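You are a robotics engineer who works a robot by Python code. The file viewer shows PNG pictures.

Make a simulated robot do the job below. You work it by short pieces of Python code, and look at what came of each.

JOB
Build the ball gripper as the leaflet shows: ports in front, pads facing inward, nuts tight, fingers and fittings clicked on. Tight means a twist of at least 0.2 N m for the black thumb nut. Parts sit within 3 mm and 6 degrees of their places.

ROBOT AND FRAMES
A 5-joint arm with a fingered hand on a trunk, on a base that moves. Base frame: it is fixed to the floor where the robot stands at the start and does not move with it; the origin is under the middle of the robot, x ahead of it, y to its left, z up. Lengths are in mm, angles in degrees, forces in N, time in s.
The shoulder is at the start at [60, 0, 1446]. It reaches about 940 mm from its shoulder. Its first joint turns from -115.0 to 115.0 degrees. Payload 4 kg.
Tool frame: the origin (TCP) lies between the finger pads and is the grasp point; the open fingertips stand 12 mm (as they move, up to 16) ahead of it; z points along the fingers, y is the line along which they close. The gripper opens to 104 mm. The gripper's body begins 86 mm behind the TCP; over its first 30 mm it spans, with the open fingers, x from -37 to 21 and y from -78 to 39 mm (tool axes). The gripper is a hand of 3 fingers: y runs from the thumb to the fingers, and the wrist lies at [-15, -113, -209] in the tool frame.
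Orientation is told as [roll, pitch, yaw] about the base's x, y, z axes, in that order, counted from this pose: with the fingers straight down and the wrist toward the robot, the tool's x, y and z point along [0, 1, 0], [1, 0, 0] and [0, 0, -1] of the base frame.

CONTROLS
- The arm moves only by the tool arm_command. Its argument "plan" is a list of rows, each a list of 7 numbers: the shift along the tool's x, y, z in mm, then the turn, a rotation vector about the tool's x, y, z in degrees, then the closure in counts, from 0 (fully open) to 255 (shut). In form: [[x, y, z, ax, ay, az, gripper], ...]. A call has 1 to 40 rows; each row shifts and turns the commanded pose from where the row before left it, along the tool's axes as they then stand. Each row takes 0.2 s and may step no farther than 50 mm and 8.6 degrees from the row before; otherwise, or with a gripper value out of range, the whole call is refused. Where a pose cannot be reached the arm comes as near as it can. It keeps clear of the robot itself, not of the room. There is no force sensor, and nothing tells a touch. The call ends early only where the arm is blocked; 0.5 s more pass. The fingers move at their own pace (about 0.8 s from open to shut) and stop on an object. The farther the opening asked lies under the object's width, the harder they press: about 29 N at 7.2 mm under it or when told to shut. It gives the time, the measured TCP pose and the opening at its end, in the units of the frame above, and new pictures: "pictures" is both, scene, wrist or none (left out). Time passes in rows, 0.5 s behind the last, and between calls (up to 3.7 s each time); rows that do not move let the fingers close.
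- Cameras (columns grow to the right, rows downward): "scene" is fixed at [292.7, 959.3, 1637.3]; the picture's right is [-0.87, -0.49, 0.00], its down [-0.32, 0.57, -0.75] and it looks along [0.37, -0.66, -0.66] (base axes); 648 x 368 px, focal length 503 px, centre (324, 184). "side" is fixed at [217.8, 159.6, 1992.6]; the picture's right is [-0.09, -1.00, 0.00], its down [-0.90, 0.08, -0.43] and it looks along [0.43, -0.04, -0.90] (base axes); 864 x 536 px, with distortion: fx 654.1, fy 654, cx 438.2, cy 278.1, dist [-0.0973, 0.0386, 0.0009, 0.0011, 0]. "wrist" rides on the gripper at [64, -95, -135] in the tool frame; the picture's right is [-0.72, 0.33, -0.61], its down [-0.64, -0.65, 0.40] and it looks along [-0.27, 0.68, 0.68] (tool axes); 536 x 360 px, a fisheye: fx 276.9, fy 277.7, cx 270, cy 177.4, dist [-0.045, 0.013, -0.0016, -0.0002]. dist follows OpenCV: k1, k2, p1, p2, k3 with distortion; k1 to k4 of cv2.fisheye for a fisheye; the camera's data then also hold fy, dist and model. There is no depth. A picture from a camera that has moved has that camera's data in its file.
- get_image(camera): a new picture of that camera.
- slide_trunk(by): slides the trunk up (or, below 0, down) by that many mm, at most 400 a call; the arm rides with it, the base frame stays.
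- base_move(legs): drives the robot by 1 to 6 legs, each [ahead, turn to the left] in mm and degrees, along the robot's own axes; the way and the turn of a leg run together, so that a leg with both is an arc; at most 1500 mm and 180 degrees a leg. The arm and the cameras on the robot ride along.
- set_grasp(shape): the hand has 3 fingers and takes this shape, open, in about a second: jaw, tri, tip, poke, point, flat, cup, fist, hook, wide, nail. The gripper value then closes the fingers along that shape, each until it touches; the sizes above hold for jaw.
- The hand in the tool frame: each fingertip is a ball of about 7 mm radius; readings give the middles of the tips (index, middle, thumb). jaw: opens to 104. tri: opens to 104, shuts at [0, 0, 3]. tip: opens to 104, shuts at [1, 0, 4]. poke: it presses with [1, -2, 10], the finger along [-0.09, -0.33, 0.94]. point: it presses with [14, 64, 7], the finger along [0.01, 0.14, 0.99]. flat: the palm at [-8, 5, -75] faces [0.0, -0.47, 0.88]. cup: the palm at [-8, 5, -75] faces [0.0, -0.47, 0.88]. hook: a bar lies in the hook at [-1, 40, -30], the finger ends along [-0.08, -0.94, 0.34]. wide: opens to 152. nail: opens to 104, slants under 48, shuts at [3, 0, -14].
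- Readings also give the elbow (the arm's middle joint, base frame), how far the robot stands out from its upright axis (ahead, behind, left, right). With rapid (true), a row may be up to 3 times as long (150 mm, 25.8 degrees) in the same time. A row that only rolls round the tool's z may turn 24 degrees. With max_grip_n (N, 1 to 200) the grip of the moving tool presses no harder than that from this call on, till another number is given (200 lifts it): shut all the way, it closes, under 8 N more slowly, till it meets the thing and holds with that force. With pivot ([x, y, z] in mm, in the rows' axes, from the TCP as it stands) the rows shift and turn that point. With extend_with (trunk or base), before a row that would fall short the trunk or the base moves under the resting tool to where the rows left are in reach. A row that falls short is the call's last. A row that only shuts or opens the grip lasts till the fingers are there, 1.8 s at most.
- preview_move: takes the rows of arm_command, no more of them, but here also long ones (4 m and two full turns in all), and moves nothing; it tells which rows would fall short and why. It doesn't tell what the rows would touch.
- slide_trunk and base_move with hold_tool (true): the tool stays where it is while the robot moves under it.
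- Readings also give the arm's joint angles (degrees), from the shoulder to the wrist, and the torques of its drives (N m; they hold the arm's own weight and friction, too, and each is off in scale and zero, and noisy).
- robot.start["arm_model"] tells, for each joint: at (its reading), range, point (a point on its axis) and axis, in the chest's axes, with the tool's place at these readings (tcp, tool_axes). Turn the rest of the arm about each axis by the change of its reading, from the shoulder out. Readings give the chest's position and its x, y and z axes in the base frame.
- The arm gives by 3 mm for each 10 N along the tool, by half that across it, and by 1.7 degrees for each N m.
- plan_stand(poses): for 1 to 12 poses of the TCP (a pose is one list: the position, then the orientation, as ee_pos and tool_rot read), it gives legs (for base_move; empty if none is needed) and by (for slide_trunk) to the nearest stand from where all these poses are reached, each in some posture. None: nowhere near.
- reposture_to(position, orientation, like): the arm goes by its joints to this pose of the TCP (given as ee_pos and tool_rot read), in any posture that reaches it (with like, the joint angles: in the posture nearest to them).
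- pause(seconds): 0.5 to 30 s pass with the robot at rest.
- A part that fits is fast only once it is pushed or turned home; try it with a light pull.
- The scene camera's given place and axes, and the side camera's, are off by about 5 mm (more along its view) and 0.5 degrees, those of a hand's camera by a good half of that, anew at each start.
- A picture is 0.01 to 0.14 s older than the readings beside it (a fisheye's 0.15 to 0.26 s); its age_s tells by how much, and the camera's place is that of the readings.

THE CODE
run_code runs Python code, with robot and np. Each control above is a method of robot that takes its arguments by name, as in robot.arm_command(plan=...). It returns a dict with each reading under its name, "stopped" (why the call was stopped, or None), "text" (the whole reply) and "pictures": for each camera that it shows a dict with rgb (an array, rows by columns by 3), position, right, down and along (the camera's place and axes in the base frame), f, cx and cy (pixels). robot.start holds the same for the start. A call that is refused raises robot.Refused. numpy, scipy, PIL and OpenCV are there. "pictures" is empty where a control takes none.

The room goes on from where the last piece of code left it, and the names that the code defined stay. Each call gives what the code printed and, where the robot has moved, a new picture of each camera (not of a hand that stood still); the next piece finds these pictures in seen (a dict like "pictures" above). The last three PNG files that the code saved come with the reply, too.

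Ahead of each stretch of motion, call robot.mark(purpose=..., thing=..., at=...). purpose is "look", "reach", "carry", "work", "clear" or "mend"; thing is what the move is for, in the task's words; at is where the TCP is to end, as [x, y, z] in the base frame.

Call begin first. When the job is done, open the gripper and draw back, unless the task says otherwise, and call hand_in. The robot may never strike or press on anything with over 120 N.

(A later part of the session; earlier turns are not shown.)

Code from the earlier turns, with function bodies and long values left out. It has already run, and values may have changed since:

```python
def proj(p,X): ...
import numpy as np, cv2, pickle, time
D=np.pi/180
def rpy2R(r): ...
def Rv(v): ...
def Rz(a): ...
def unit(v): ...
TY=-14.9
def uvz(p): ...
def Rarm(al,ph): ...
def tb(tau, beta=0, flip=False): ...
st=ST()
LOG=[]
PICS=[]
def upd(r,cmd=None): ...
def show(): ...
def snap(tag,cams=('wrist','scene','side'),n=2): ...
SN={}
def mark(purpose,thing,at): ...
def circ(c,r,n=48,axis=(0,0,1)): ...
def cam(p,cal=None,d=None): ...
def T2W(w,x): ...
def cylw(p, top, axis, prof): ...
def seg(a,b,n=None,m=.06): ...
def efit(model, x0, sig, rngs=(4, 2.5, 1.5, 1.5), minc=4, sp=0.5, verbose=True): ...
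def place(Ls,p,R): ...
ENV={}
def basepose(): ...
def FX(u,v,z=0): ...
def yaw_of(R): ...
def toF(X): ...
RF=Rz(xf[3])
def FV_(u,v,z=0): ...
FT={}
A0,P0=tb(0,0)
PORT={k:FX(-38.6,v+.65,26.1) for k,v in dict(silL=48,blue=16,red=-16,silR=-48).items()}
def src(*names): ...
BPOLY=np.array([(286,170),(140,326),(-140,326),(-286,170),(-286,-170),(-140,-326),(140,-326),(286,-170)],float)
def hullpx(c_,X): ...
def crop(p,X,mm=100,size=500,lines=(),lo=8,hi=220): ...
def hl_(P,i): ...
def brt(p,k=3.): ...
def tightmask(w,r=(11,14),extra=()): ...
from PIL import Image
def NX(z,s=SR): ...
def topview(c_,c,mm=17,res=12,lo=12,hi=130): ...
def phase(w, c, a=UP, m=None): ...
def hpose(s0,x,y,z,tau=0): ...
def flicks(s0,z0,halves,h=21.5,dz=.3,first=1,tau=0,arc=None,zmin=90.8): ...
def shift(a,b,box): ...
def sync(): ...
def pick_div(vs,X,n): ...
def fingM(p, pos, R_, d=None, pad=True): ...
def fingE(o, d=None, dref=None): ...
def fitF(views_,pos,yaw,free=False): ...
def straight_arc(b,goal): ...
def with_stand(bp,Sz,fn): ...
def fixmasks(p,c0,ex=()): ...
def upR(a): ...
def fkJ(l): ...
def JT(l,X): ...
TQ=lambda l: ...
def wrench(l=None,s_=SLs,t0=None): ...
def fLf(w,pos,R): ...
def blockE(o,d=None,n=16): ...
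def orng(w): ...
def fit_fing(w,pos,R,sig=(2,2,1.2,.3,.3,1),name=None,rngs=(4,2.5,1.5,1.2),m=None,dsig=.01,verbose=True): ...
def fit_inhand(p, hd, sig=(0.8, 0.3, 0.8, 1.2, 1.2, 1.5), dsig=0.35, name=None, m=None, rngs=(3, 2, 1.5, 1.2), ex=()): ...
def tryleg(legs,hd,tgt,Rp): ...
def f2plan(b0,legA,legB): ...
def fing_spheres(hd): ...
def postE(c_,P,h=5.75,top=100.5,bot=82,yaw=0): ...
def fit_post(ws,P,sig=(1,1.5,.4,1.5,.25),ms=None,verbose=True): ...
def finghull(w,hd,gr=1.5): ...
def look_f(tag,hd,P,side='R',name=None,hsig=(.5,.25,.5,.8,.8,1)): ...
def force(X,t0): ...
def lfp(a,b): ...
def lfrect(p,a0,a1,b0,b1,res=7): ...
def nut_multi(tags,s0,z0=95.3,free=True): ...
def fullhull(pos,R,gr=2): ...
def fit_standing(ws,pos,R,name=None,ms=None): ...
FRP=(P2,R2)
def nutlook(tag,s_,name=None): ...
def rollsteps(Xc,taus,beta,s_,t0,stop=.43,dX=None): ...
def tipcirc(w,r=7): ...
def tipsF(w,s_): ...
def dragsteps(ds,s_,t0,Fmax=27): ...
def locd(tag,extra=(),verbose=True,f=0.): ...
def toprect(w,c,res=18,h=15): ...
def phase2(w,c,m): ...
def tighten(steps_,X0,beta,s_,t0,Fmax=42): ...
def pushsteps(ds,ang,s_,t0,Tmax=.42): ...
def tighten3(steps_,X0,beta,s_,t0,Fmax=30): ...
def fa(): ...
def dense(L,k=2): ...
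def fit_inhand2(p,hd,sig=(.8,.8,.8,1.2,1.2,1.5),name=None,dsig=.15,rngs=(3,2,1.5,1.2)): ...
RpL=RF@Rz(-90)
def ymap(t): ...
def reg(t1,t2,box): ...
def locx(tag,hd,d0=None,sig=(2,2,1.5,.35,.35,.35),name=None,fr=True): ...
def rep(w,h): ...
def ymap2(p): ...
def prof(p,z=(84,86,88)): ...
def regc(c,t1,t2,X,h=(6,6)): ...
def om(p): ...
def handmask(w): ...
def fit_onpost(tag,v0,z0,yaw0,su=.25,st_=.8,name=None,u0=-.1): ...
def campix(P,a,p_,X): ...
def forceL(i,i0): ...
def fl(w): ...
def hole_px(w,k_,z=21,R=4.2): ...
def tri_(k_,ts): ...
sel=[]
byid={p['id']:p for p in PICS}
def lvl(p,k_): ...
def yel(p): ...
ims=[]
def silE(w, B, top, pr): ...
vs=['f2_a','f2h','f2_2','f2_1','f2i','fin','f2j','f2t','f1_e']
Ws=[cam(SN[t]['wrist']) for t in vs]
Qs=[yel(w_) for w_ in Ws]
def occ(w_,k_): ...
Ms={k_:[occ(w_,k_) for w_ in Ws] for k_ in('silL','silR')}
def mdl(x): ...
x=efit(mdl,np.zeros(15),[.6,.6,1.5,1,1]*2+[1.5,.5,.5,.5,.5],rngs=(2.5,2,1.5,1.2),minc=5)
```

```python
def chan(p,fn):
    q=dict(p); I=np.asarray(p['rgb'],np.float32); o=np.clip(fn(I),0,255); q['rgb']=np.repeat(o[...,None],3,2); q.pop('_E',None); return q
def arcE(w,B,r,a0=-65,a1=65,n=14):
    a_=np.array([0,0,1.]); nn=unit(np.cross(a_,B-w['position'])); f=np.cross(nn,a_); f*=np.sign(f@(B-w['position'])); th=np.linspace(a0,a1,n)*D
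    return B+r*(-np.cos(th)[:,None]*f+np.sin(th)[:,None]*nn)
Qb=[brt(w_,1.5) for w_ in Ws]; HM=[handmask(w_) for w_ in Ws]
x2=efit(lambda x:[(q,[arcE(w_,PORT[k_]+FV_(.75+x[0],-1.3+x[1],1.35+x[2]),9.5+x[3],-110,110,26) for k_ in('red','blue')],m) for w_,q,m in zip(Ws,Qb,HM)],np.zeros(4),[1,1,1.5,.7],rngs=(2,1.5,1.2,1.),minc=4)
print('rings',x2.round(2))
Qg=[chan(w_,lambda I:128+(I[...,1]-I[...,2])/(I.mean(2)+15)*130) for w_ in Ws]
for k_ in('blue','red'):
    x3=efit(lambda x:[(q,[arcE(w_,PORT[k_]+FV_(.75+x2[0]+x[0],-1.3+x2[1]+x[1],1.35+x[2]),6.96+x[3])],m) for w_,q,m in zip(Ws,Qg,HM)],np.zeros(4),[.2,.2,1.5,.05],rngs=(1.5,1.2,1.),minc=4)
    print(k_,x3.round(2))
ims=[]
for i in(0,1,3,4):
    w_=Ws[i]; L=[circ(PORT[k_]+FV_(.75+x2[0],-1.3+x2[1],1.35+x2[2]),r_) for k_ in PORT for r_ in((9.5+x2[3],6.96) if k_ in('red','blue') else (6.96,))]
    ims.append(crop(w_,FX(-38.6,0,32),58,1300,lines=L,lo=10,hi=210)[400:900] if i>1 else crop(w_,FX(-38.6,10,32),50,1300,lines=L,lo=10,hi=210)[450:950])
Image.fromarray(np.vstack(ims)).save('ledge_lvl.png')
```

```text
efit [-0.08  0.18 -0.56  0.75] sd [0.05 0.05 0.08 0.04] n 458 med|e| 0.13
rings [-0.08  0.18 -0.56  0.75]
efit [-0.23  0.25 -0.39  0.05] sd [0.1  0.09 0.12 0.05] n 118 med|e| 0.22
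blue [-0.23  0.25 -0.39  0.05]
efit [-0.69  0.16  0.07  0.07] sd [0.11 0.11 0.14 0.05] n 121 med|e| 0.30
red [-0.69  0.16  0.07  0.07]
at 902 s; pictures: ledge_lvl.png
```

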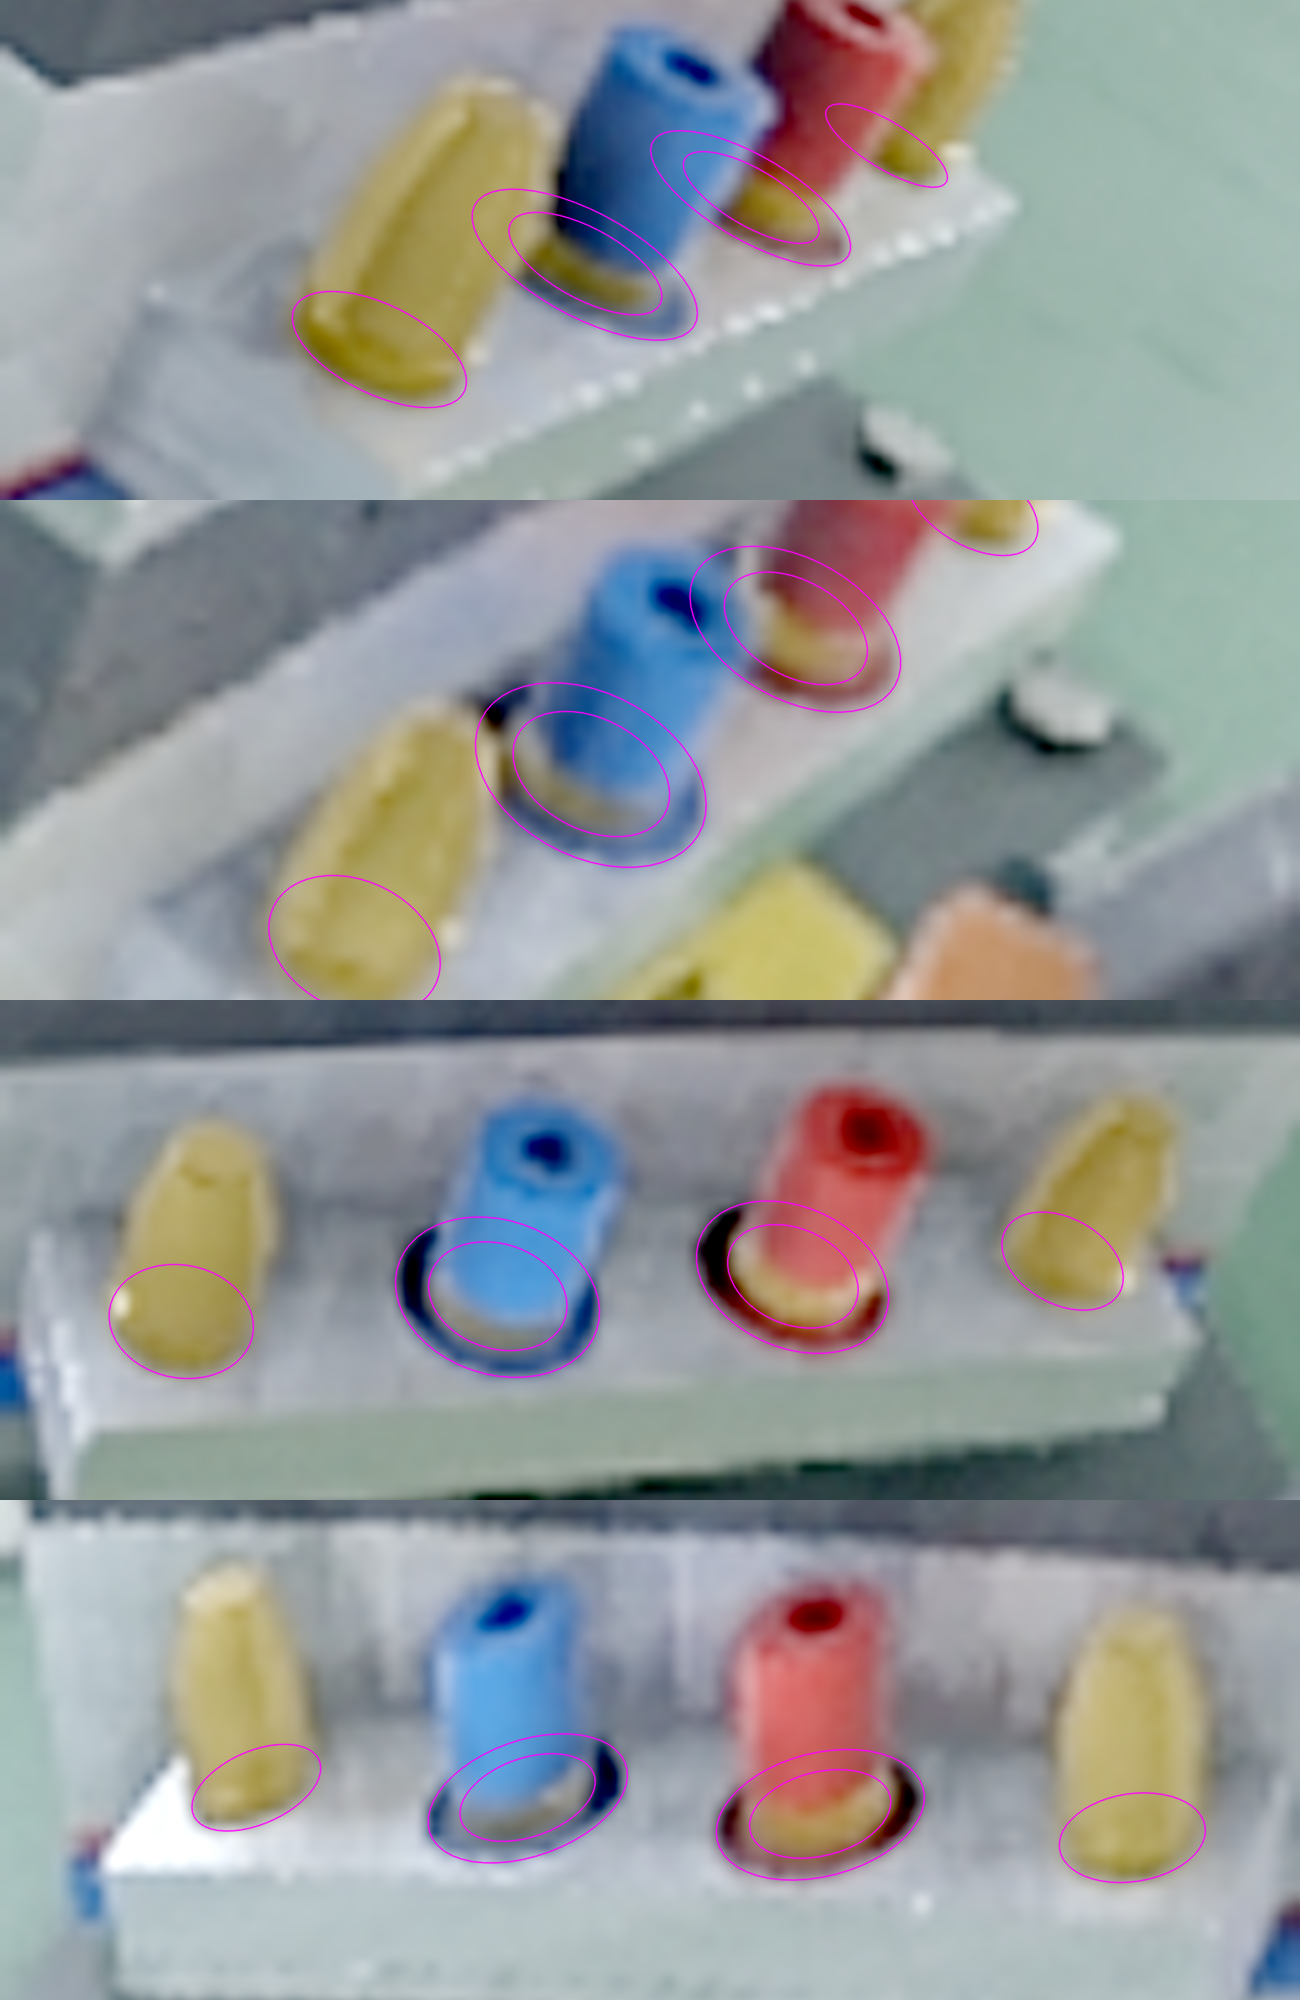

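```python
ims=[]
for i,k_ in((124,'silR'),(125,'silR'),(126,'silR'),(127,'silR'),(132,'silR'),(144,'silR'),(157,'silR'),(229,'silR'),(230,'silL'),(231,'silL'),(232,'silL')):
    p=byid[i]; w_=cam(p); L=cylw(w_,PORT[k_]+[0,0,22],[0,0,-1],[(0,4),(22,6.7)])[:2]
    im=crop(w_,PORT[k_]+[0,0,13],20,450,lines=L,lo=10,hi=200); cv2.putText(im,p['tag']+' %d'%p['id'],(5,25),0,1,(255,255,0),2); ims.append(im)
ims.append(ims[-1]*0)
Image.fromarray(np.vstack([np.hstack(ims[i:i+4]) for i in(0,4,8)])).save('sil_hist.png')
for p in PICS[232:420]:
    if p['cam']=='wrist':
        w_=cam(p); q=proj(w_,np.array([PORT[k_]+[0,0,20] for k_ in('silL','silR')])); 
        if (q>5).all() and (q[:,0]<400).all() and (q[:,1]<355).all() and (w_['along']@(PORT['red']-w_['position']))>0: print(p['id'],p['tag'],toF(w_['position']).round(),'d' in p,q.round().tolist())
```

```text
232 r15 [ 16. 149. 178.] True [[262.0, 225.0], [305.0, 144.0]]
241 s5 [ 40. 114. 196.] True [[231.0, 323.0], [301.0, 240.0]]
244 s6 [ 39. 115. 191.] True [[234.0, 322.0], [304.0, 237.0]]
247 s7 [ 39. 114. 191.] True [[233.0, 321.0], [303.0, 237.0]]
275 t8 [ 41. 106. 216.] True [[232.0, 321.0], [290.0, 232.0]]
278 t9 [ 42. 108. 213.] True [[234.0, 325.0], [291.0, 235.0]]
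281 t10 [ 42. 107. 198.] True [[246.0, 325.0], [302.0, 229.0]]
284 t11 [ 42. 107. 196.] True [[248.0, 325.0], [304.0, 229.0]]
292 u4 [ 45. 102. 228.] True [[222.0, 328.0], [280.0, 242.0]]
295 u5 [ 44. 103. 213.] True [[232.0, 327.0], [291.0, 235.0]]
298 u6 [ 44. 104. 197.] True [[246.0, 326.0], [304.0, 230.0]]
301 u7 [ 44. 104. 196.] True [[247.0, 327.0], [305.0, 230.0]]
335 c3 [ 43. 104. 236.] True [[216.0, 324.0], [273.0, 240.0]]
338 c3x [ 43. 104. 236.] True [[216.0, 324.0], [273.0, 240.0]]
340 c4 [ 45. 107. 232.] True [[222.0, 324.0], [280.0, 241.0]]
342 c5 [ 46. 105. 229.] True [[224.0, 328.0], [281.0, 243.0]]
344 c6 [ 45. 104. 228.] True [[223.0, 327.0], [281.0, 241.0]]
346 c7 [ 45. 105. 224.] True [[226.0, 326.0], [284.0, 239.0]]
348 c8 [ 45. 105. 215.] True [[233.0, 327.0], [291.0, 237.0]]
401 s6 [-92.  47. 268.] True [[197.0, 291.0], [303.0, 332.0]]
404 s7 [-89.  45. 262.] True [[194.0, 291.0], [303.0, 334.0]]
407 s8 [-89.  45. 258.] True [[194.0, 290.0], [305.0, 333.0]]
408 s9 [-89.  45. 252.] True [[195.0, 289.0], [309.0, 332.0]]
409 s10 [-90.  45. 247.] True [[195.0, 286.0], [311.0, 331.0]]
418 s15 [ 96. -58. 281.] True [[304.0, 268.0], [222.0, 224.0]]
at 902 s; pictures: sil_hist.png
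```

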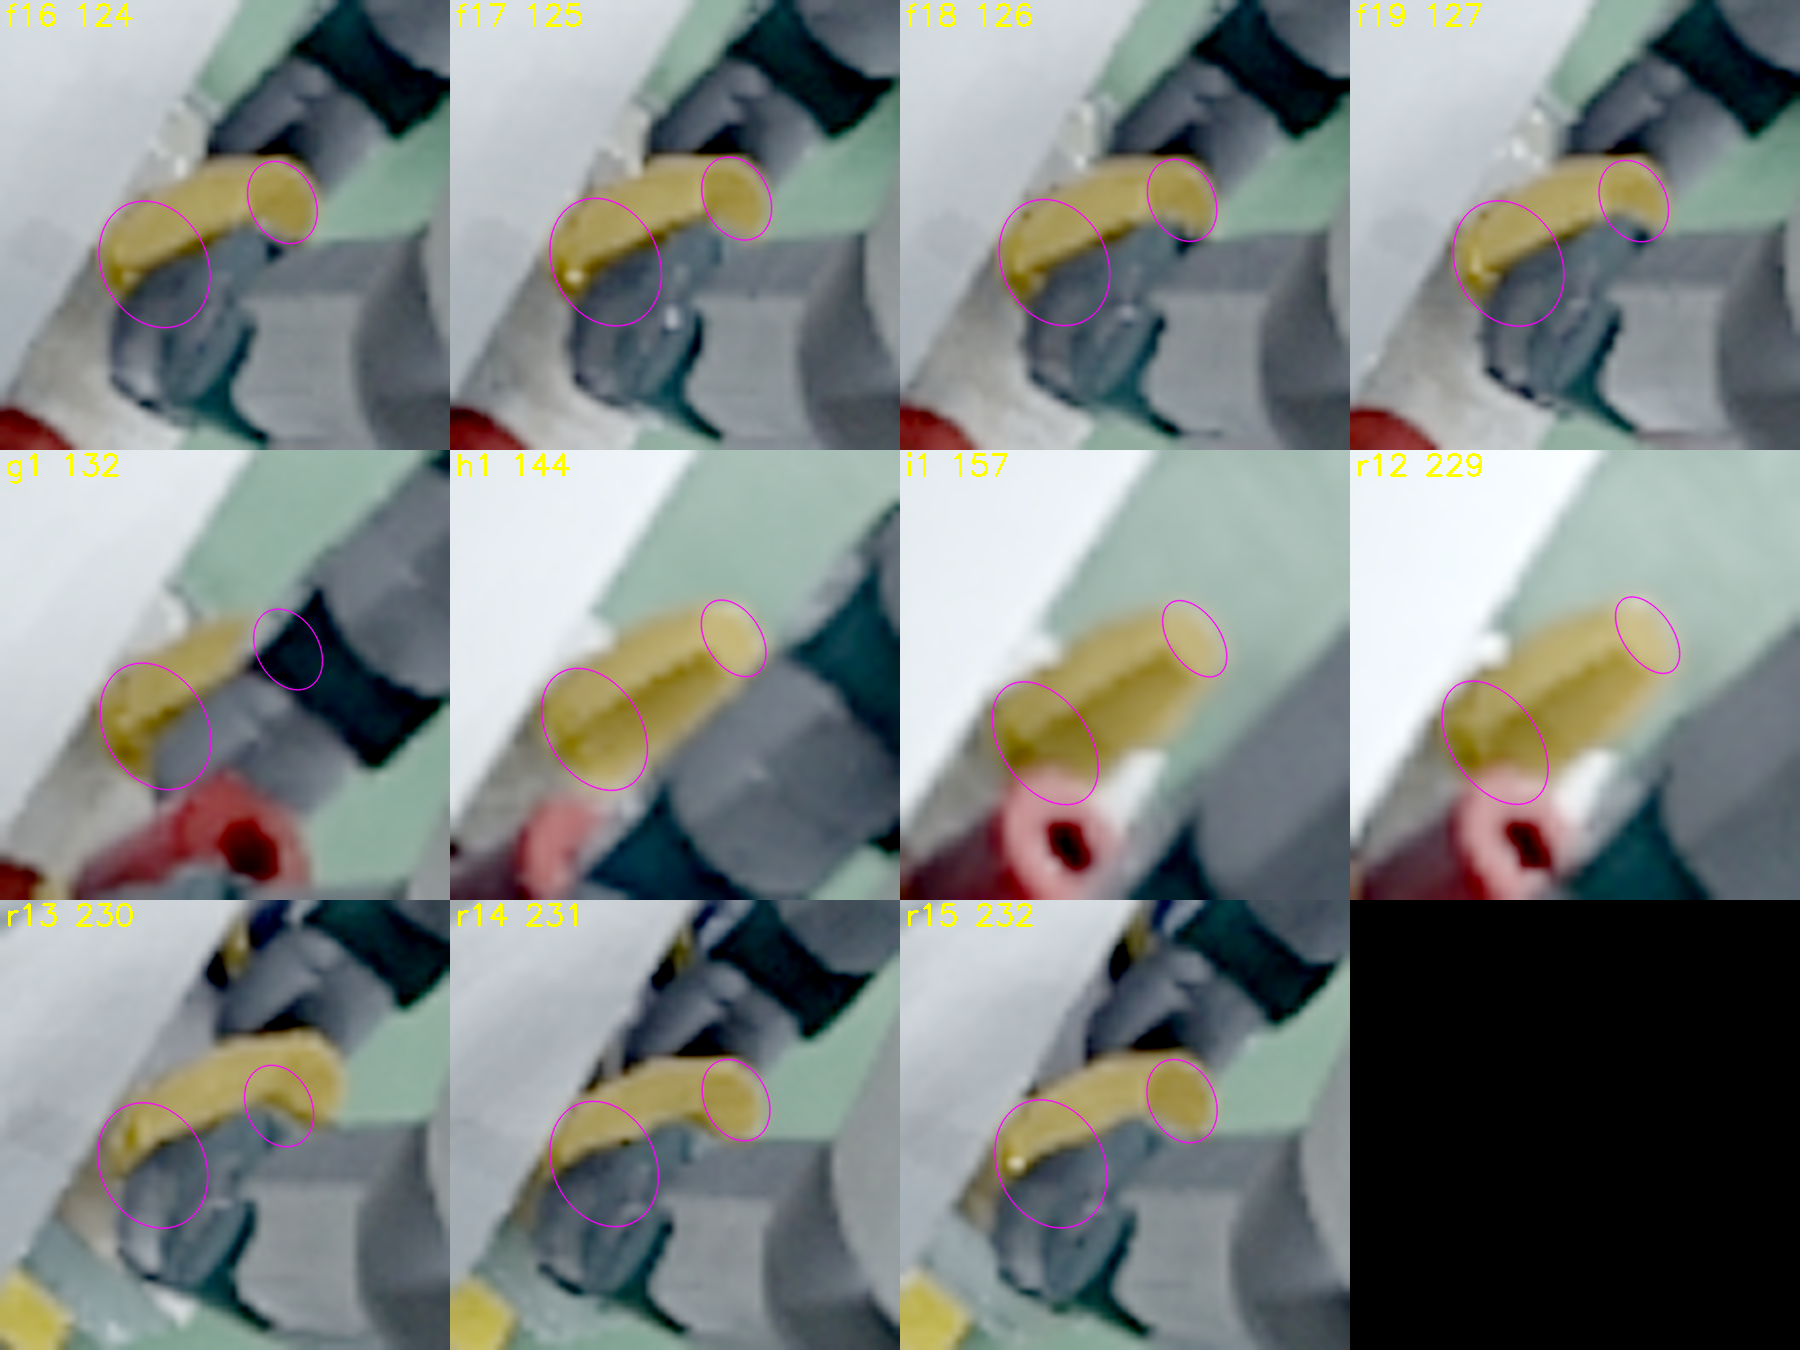

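```python
ims=[]
for i in(241,247,281,301):
    p=byid[i]; w_=cam(p); r_=[]
    for k_ in('silL','blue','red','silR'):
        L=cylw(w_,PORT[k_]+[0,0,22],[0,0,-1],[(0,4),(22,6.7)])[:2] if k_[:3]=='sil' else [circ(PORT[k_]+[0,0,19.5],7),circ(PORT[k_]+[0,0,19.5],2.7),circ(PORT[k_],7)]
        im=crop(w_,PORT[k_]+[0,0,13],20,450,lines=L,lo=10,hi=200); cv2.putText(im,p['tag']+' %d'%p['id'],(5,25),0,1,(255,255,0),2); r_.append(im)
    ims.append(np.hstack(r_))
Image.fromarray(np.vstack(ims)).save('sil_hist2.png')
for k_ in('blue','red'):
    print(k_,efit(lambda x:[(q,[arcE(w_,PORT[k_]+FV_(.75+x[0],-1.3+x[1],1.35+x[2]),10.25,-110,110,26)],m) for w_,q,m in zip(Ws,Qb,HM)],np.zeros(3),[1,1,1.5],rngs=(2,1.5,1.2,1.),minc=4,verbose=False).round(2))
```

```text
blue [-0.1   0.19 -0.53]
red [-0.05  0.17 -0.59]
at 902 s; pictures: sil_hist2.png
```

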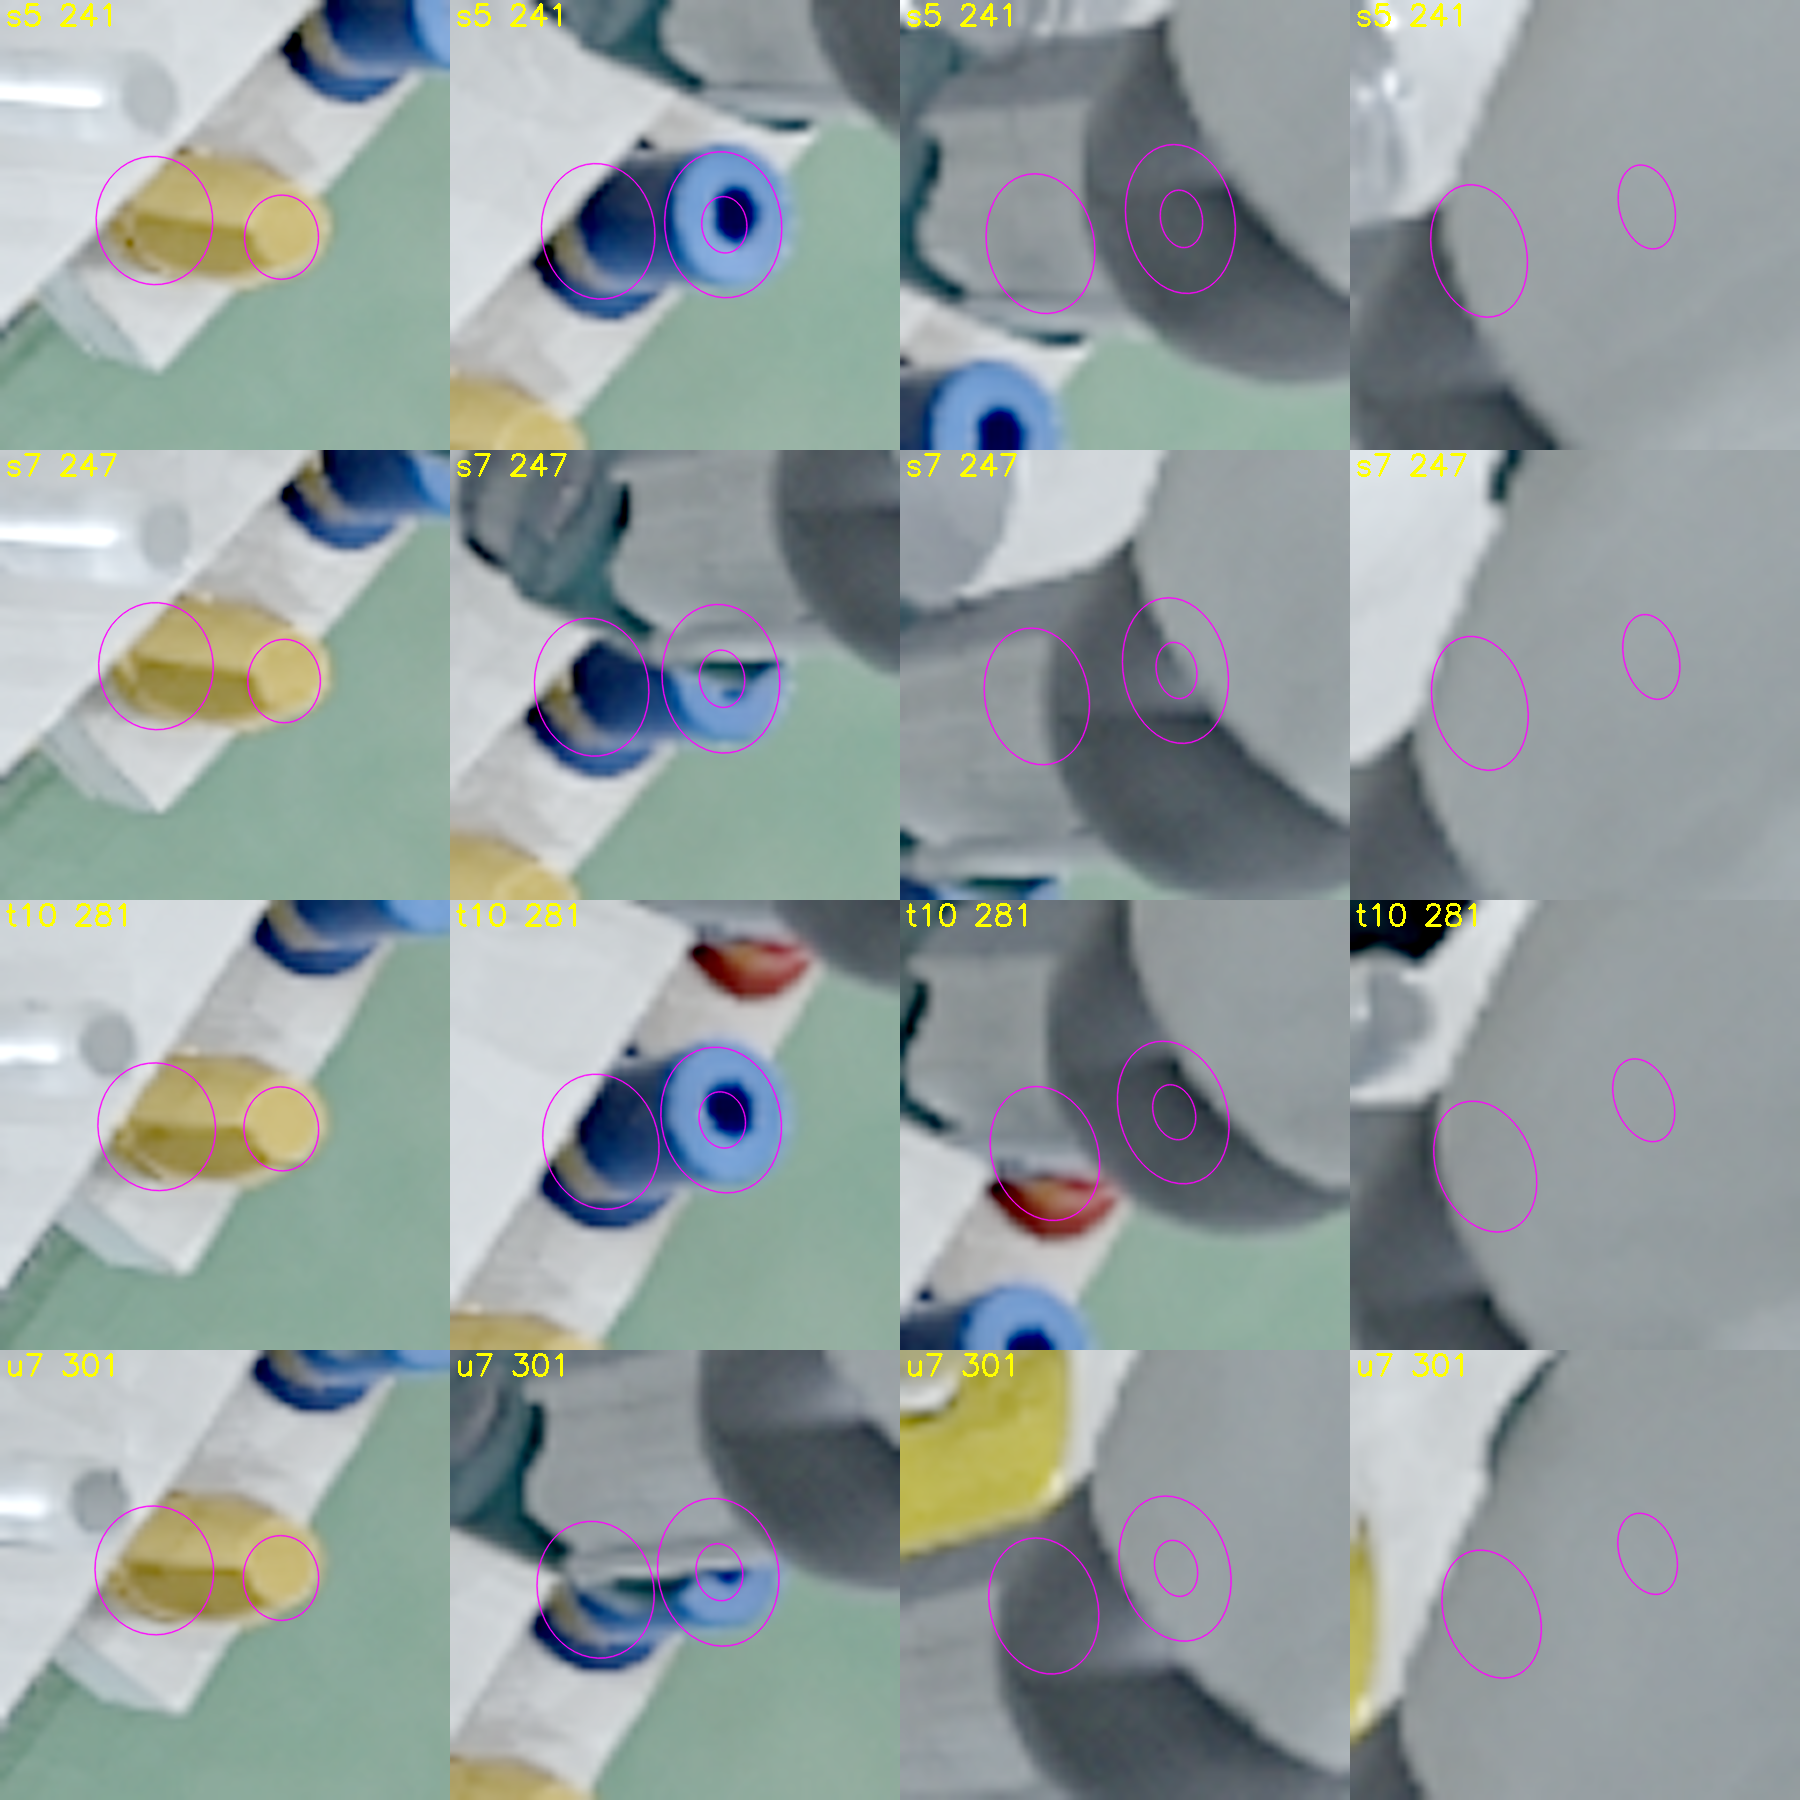

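```python
ims=[]
for t in('f1_l','f2i','fin'):
    if 'scene' in SN[t]:
        c_=cam(SN[t]['scene']); o=(c_['position']-FRP[0])@FRP[1]
        ims.append(crop(c_,FRP[0]+[0,0,42],52,600,lines=place(dense(fingE(o)),*FRP),lo=10,hi=230))
Image.fromarray(np.hstack(ims)).save('R_scene.png')
RpR=RF@Rz(90)
def fit_multi(tags,pos,R,sig=(.3,2,1.5,1,1,2)):
    ws=[cam(SN[t]['wrist']) for t in tags]; ms=[handmask(w_) for w_ in ws]; os_=[(w_['position']-pos)@R for w_ in ws]; qs=[brt(w_,1.5) for w_ in ws]
    mk_=lambda x:(pos+RF@x[:3],Rv(RF@x[3:]*D)@R)
    x=efit(lambda x:[(q,place(dense(fingE(o)),*mk_(x)),m) for q,o,m in zip(qs,os_,ms)],np.zeros(6),sig,rngs=(3,2,1.5,1.2),verbose=False,minc=3)
    print(tags,toF(mk_(x)[0]).round(2),x[3:].round(2),'sd',efit.sd.round(2),[int(d_[2].sum()) for d_ in efit.dat])
for tags in(['f2_1'],['f2_2'],['f2h'],['fin'],['f2j'],['f2_1','f2_2','f2h','fin','f2j'],['f1_l']):
    fit_multi(tags,FX(.1,-31.3,82.7),Rv(RF@np.array([0,1.,0])*D)@RpR,sig=(.15,2,1.5,1,.6,2))
fit_multi(['fin'],FX(.1,31,82.7),Rv(RF@np.array([0,1.,0])*D)@RpL,sig=(.15,2,1.5,1,.6,2))
```

```text
['f2_1'] [  0.1  -31.27  82.96] [ 0.61  0.94 -1.32] sd [0.14 0.16 0.14 0.28 0.31 0.48] [183]
['f2_2'] [  0.22 -30.13  83.41] [-0.43  0.77 -1.64] sd [0.13 0.38 0.19 0.6  0.25 0.51] [185]
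['f2h'] [  0.29 -31.32  83.24] [ 0.55  0.83 -2.23] sd [0.13 0.41 0.2  0.63 0.25 0.52] [181]
['fin'] [  0.08 -30.91  81.76] [-0.07  1.98 -1.08] sd [0.15 0.14 0.27 0.15 0.26 0.42] [182]
['f2j'] [  0.15 -31.28  84.51] [-0.74 -0.83 -0.33] sd [0.14 0.28 0.43 0.28 0.2  0.72] [93]
['f2_1', 'f2_2', 'f2h', 'fin', 'f2j'] [  0.46 -31.21  83.01] [ 0.37  0.41 -1.6 ] sd [0.06 0.09 0.05 0.1  0.09 0.24] [183, 187, 180, 181, 91]
['f1_l'] [  0.3  -31.68  82.8 ] [-0.05  0.06 -2.51] sd [0.13 0.12 0.27 0.28 0.25 0.3 ] [120]
['fin'] [ 0.1  31.6  82.66] [-0.37  0.93 -0.44] sd [0.15 0.17 0.26 0.23 0.26 0.47] [185]
at 902 s; pictures: R_scene.png
```

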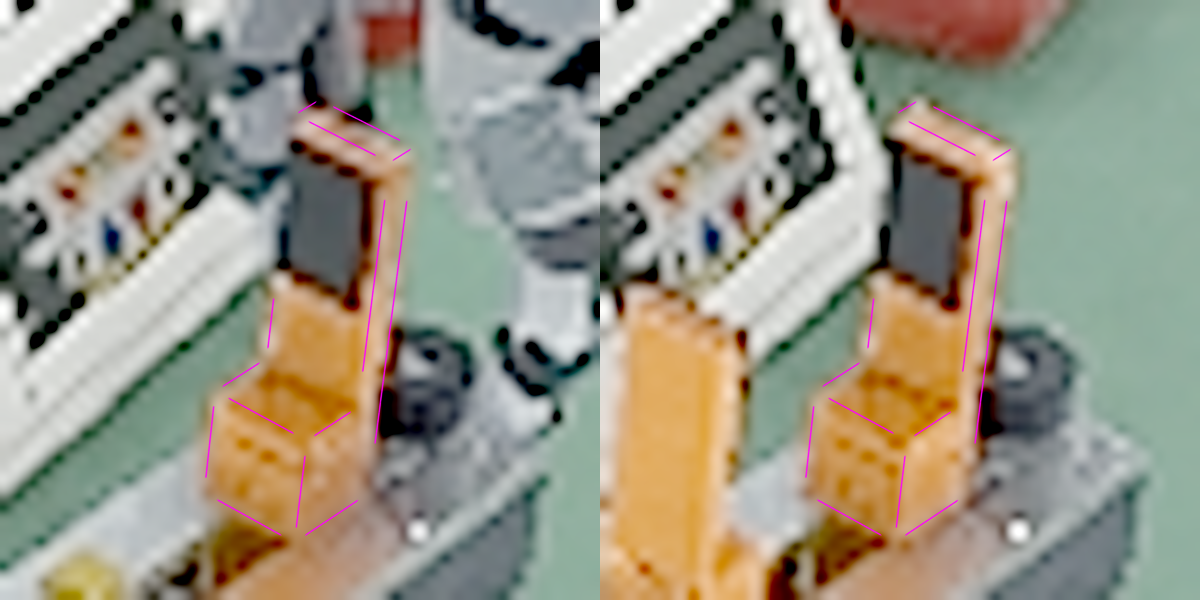

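```python
snap('fin2',('side','scene'),8)
cs_=[cam(SN['fin2'][c]) for c in('side','scene')]
Qo=[chan(c_,lambda I:100+(I[...,0]-I[...,2])*.9) for c_ in cs_]; Ql=[brt(c_,1.0) for c_ in cs_]
res2={}
for nm,pos,R in(('R',FX(.1,-31.3,82.7),RpR),('L',FX(.1,31.3,82.7),RpL)):
  for Q in(Qo,Ql):
    os_=[(c_['position']-pos)@R for c_ in cs_]
    mk_=lambda x:(pos+RF@x[:3],Rv(RF@x[3:]*D)@R)
    x=efit(lambda x:[(q,place(dense(fingE(o)),*mk_(x)),None) for q,o in zip(Q,os_)],np.zeros(6),(.3,1,1.5,.7,.7,1.5),rngs=(1.5,1.2,1.),verbose=False,minc=4)
    print(nm,toF(mk_(x)[0]).round(2),x[3:].round(2),'sd',efit.sd.round(2),[int(d_[2].sum()) for d_ in efit.dat])
# right finger from its own viewpoint, pressed / pulled / free
hR=None
for t,z0 in(('f1_i',83.5),('f1_j',83),('f1_k',84),('f1_l',83)):
    w_=cam(SN[t]['wrist']); pos=FX(.2,-32,z0); R=Rv(RF@np.array([0,0,-2.])*D)@RpR; o=(w_['position']-pos)@R
    mk_=lambda x:(pos+RF@x[:3],Rv(RF@x[3:]*D)@R)
    m=tightmask(w_,r=(4,14))
    x=efit(lambda x:[(brt(w_,1.5),place(dense(fingE(o)),*mk_(x)),m)],np.zeros(6),(.2,1,1.5,.7,.7,1.5),rngs=(2.5,2,1.5,1.2),verbose=False,minc=3)
    print(t,toF(mk_(x)[0]).round(2),x[3:].round(2),'sd',efit.sd.round(2),[int(d_[2].sum()) for d_ in efit.dat])
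```

```text
R [  0.66 -30.96  82.53] [ 0.11 -0.31 -0.82] sd [0.16 0.13 0.24 0.15 0.21 0.46] [174, 180]
R [  0.51 -30.95  81.84] [ 0.09  0.73 -1.95] sd [0.15 0.13 0.21 0.16 0.19 0.45] [188, 180]
L [ 0.65 31.85 82.59] [ 0.15 -0.57  0.97] sd [0.15 0.13 0.24 0.15 0.19 0.48] [180, 175]
L [ 0.38 31.93 83.15] [ 0.19 -0.2   1.96] sd [0.15 0.14 0.23 0.16 0.18 0.49] [187, 175]
f1_i [  0.26 -33.3   82.69] [ 0.49  0.7  -1.09] sd [0.19 0.21 0.26 0.34 0.5  0.44] [59]
f1_j [  0.25 -33.36  82.98] [ 0.47  0.39 -1.02] sd [0.19 0.21 0.25 0.34 0.45 0.45] [59]
f1_k [  0.32 -31.52  83.73] [ 0.38  0.7  -0.02] sd [0.19 0.2  0.26 0.34 0.49 0.44] [60]
f1_l [  0.26 -31.62  83.2 ] [-0.15  0.92 -0.16] sd [0.11 0.1  0.21 0.18 0.17 0.27] [155]
at 910 s; pictures: none, as the robot has not moved
```

```python
src('clear','handpts','hand_spheres','orient','solve_tau','yaw_of','ik','goal_for','pathclear','with_stand','base_path','leg_clear')
for k_ in('stack','ledge','baseplate','redp','bluep','silRp'): print(k_,toF(ENV[k_][0]).round(1),ENV[k_][2])
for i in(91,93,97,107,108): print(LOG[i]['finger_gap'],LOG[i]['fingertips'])
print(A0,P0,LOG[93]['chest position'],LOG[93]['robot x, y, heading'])
print(rpy2R(LOG[93]['tool_rot']).T@RF)
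```

```text
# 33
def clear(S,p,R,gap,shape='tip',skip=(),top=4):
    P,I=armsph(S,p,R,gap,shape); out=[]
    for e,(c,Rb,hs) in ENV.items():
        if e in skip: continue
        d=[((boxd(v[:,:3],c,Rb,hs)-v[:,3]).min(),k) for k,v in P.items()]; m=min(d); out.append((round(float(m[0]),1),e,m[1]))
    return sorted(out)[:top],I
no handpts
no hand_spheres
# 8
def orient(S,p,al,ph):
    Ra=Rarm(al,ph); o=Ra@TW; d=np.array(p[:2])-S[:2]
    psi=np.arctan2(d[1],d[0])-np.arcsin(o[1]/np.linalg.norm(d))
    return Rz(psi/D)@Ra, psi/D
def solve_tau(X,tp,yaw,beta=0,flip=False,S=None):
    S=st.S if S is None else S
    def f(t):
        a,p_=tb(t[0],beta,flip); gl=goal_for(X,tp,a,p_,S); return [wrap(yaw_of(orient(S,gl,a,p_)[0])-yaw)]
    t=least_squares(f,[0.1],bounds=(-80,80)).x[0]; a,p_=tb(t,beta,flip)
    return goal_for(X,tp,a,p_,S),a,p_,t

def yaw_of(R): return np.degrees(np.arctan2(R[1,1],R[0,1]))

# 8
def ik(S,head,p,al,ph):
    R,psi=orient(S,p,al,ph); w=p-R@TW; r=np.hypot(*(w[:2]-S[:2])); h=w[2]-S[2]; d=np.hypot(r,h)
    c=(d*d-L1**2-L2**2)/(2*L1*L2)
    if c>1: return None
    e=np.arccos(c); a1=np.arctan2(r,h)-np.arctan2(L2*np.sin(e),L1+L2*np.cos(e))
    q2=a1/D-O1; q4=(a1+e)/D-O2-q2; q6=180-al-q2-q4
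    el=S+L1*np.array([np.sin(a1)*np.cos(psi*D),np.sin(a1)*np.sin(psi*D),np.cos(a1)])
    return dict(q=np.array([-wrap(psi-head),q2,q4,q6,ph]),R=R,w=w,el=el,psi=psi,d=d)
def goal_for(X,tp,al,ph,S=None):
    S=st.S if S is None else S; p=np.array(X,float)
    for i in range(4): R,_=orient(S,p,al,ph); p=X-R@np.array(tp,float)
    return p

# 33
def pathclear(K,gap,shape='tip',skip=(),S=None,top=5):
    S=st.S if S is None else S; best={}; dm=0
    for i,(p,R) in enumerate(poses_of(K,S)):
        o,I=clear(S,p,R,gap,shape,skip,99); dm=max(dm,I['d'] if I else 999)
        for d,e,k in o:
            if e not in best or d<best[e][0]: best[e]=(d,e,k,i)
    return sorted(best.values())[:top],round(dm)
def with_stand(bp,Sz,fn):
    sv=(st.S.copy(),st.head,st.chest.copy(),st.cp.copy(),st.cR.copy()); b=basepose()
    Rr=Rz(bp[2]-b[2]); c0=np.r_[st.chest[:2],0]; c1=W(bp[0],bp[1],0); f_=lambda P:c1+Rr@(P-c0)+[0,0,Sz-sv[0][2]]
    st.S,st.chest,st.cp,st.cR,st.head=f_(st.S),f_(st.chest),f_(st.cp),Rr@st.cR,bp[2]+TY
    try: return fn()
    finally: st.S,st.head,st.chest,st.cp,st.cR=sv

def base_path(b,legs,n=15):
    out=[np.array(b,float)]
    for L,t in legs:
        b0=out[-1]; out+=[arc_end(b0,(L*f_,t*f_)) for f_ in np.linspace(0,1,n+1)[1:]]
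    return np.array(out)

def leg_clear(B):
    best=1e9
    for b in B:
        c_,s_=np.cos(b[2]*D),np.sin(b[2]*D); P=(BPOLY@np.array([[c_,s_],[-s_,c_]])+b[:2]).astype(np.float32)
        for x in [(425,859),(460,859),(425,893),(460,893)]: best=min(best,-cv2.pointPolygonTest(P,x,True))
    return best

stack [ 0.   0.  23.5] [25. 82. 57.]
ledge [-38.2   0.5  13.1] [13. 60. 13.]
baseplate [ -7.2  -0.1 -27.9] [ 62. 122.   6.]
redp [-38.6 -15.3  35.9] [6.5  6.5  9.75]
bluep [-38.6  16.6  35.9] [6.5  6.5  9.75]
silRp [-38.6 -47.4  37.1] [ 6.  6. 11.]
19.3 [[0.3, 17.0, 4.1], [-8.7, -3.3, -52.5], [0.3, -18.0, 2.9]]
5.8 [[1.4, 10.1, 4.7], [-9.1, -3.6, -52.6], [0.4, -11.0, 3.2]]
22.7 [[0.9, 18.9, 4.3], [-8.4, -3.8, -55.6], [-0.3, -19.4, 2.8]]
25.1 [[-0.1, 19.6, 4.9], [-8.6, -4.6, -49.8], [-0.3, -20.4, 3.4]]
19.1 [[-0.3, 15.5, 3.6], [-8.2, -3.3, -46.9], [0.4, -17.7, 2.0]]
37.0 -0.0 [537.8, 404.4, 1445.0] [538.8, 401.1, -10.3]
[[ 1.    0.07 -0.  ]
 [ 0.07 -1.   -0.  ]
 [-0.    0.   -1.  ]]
at 910 s; pictures: none, as the robot has not moved
```

```python
src('armsph','handsph','tb','chain','Rarm')
for t in(0,10,15,20,25,30,35,40,45,-10,-20,-25,-30,-40):
    a_,p2=tb(t); R=Rarm(a_,p2); print(t,round(a_,1),round(p2,1),'yaw of y rel arm %.1f'%yaw_of(R),'z',R[:,2].round(2))
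print(basepose(),uvz(st.S),st.r['trunk travel left (down, up)'])
```

```text
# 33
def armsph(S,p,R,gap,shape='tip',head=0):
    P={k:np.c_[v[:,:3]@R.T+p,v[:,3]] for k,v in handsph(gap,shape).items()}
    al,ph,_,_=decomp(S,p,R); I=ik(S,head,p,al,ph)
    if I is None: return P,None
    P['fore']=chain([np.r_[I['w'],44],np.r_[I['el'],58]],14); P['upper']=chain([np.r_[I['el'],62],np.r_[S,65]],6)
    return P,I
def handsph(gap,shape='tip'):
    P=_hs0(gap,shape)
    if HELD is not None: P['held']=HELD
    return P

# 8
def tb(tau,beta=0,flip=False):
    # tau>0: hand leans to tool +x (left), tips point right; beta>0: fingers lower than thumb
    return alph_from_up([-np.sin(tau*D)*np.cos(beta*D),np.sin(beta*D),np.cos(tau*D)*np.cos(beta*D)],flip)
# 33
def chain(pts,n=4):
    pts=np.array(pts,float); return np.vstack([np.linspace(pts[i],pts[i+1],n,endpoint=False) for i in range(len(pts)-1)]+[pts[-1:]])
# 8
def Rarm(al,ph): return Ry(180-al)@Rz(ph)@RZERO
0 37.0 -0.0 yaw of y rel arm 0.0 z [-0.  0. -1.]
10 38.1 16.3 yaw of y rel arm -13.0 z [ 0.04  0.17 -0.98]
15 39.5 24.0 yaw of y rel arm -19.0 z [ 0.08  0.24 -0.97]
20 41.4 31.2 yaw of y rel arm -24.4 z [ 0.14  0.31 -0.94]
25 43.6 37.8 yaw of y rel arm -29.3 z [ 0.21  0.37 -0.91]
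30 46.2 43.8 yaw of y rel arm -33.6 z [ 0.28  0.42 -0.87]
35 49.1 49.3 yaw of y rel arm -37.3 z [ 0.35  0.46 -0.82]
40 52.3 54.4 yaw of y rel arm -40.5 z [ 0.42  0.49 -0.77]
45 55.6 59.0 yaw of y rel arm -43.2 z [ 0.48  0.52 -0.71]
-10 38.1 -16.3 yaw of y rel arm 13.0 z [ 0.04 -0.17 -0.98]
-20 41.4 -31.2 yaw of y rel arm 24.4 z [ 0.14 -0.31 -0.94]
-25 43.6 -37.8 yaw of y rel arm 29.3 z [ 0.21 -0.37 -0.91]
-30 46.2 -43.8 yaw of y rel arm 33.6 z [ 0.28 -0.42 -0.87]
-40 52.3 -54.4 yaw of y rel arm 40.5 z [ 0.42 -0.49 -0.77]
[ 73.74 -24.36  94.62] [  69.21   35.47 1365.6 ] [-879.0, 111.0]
at 910 s; pictures: none, as the robot has not moved
```

```python
src('_hs0','alph_from_up')
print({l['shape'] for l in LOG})
for i,l in enumerate(LOG):
    if l['shape'] in('poke','point'): print(i,l['clock'],l['shape'],l['finger_gap'],l['fingertips'],toF(np.array(l['ee_pos'])).round())
B=np.array([np.r_[uvz(np.r_[l['robot x, y, heading'][:2],0])[:2],l['robot x, y, heading'][2]-TY] for l in LOG]).round()
u_=[B[0]]
for b in B[1:]:
    if np.abs(b-u_[-1]).max()>15: u_.append(b)
print(np.array(u_).astype(int).tolist()); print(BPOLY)
```

```text
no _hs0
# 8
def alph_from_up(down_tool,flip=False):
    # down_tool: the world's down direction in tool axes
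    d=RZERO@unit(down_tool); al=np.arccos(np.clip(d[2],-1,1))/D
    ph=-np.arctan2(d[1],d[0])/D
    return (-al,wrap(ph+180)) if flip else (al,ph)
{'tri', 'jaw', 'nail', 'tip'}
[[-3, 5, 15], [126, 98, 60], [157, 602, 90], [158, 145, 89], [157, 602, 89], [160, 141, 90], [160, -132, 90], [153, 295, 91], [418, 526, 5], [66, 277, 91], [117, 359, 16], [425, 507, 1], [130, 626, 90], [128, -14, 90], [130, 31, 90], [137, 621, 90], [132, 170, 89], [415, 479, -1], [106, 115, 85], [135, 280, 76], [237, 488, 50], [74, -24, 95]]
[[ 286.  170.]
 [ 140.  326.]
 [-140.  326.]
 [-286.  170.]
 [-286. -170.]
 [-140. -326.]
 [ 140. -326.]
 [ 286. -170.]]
at 910 s; pictures: none, as the robot has not moved
```

```python
RT=PORT['red']+FV_(.7,-1.45,21.5)   # top of the red fitting as it stands now
mark('mend','red fitting',RT)
r=robot.set_grasp(shape='poke'); upd(r); st.g=0; show(); print(r['text'])
snap('pk0',('wrist','side','scene'),2)
Image.fromarray(np.hstack([crop(cam(SN['pk0'][c]),st.p+[0,0,50],130,800,lines=[circ(T2W(cam(SN['pk0']['wrist']),t_),7,axis=cam(SN['pk0'][c])['along']) for t_ in st.tips],lo=10,hi=235) for c in('side','scene')])).save('pk0.png')
```

```text
t 911.9 stop=None p [ 427.1  -61.7 1004.9] uvz [ 428.6   50.2 1004.9] err(uvz) [-1.4  0.2  0.9] erot [ 0.06 -0.03 -0.09] gap 0.0
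   al,ph,psi,off [ 39.03  21.17 -16.8   -0.06] S [  69.21   35.47 1365.6 ] head 79.7 q [ 96.6  49.5 144.6 -53.2  21. ] tq [ -0.61 -12.54  -0.2   -0.56   0.02] tips [[3.0, 4.9, 5.0], [-9.3, -3.1, -44.5], [12.4, 0.4, -39.7]]
clock: 911.9
ee_pos: [427.1, -61.7, 1004.9]
tool_rot: [13.1, -0.1, -33.6]
finger_gap: 0.0
shape: poke
fingertips: [[3.0, 4.9, 5.0], [-9.3, -3.1, -44.5], [12.4, 0.4, -39.7]]
joint angles: [96.6, 49.5, 0.0, 144.6, 0.0, -53.2, 21.0]
joint torques: [-0.61, -12.54, 0.33, -0.2, 0.16, -0.56, 0.02]
elbow: [346.1, -64.2, 1559.6]
trunk travel left (down, up): [-879.0, 111.0]
robot x, y, heading: [65.4, -41.9, 79.8]
stands out: [286.0, 286.0, 326.0, 397.0]
chest position: [65.0, -42.5, 1365.5]
chest axes: [[0.1785, 0.9839, 0.0], [-0.9839, 0.1785, 0.0], [0.0, 0.0, 1.0]]
at 912 s; pictures: scene, wrist, side, pk0.png
```

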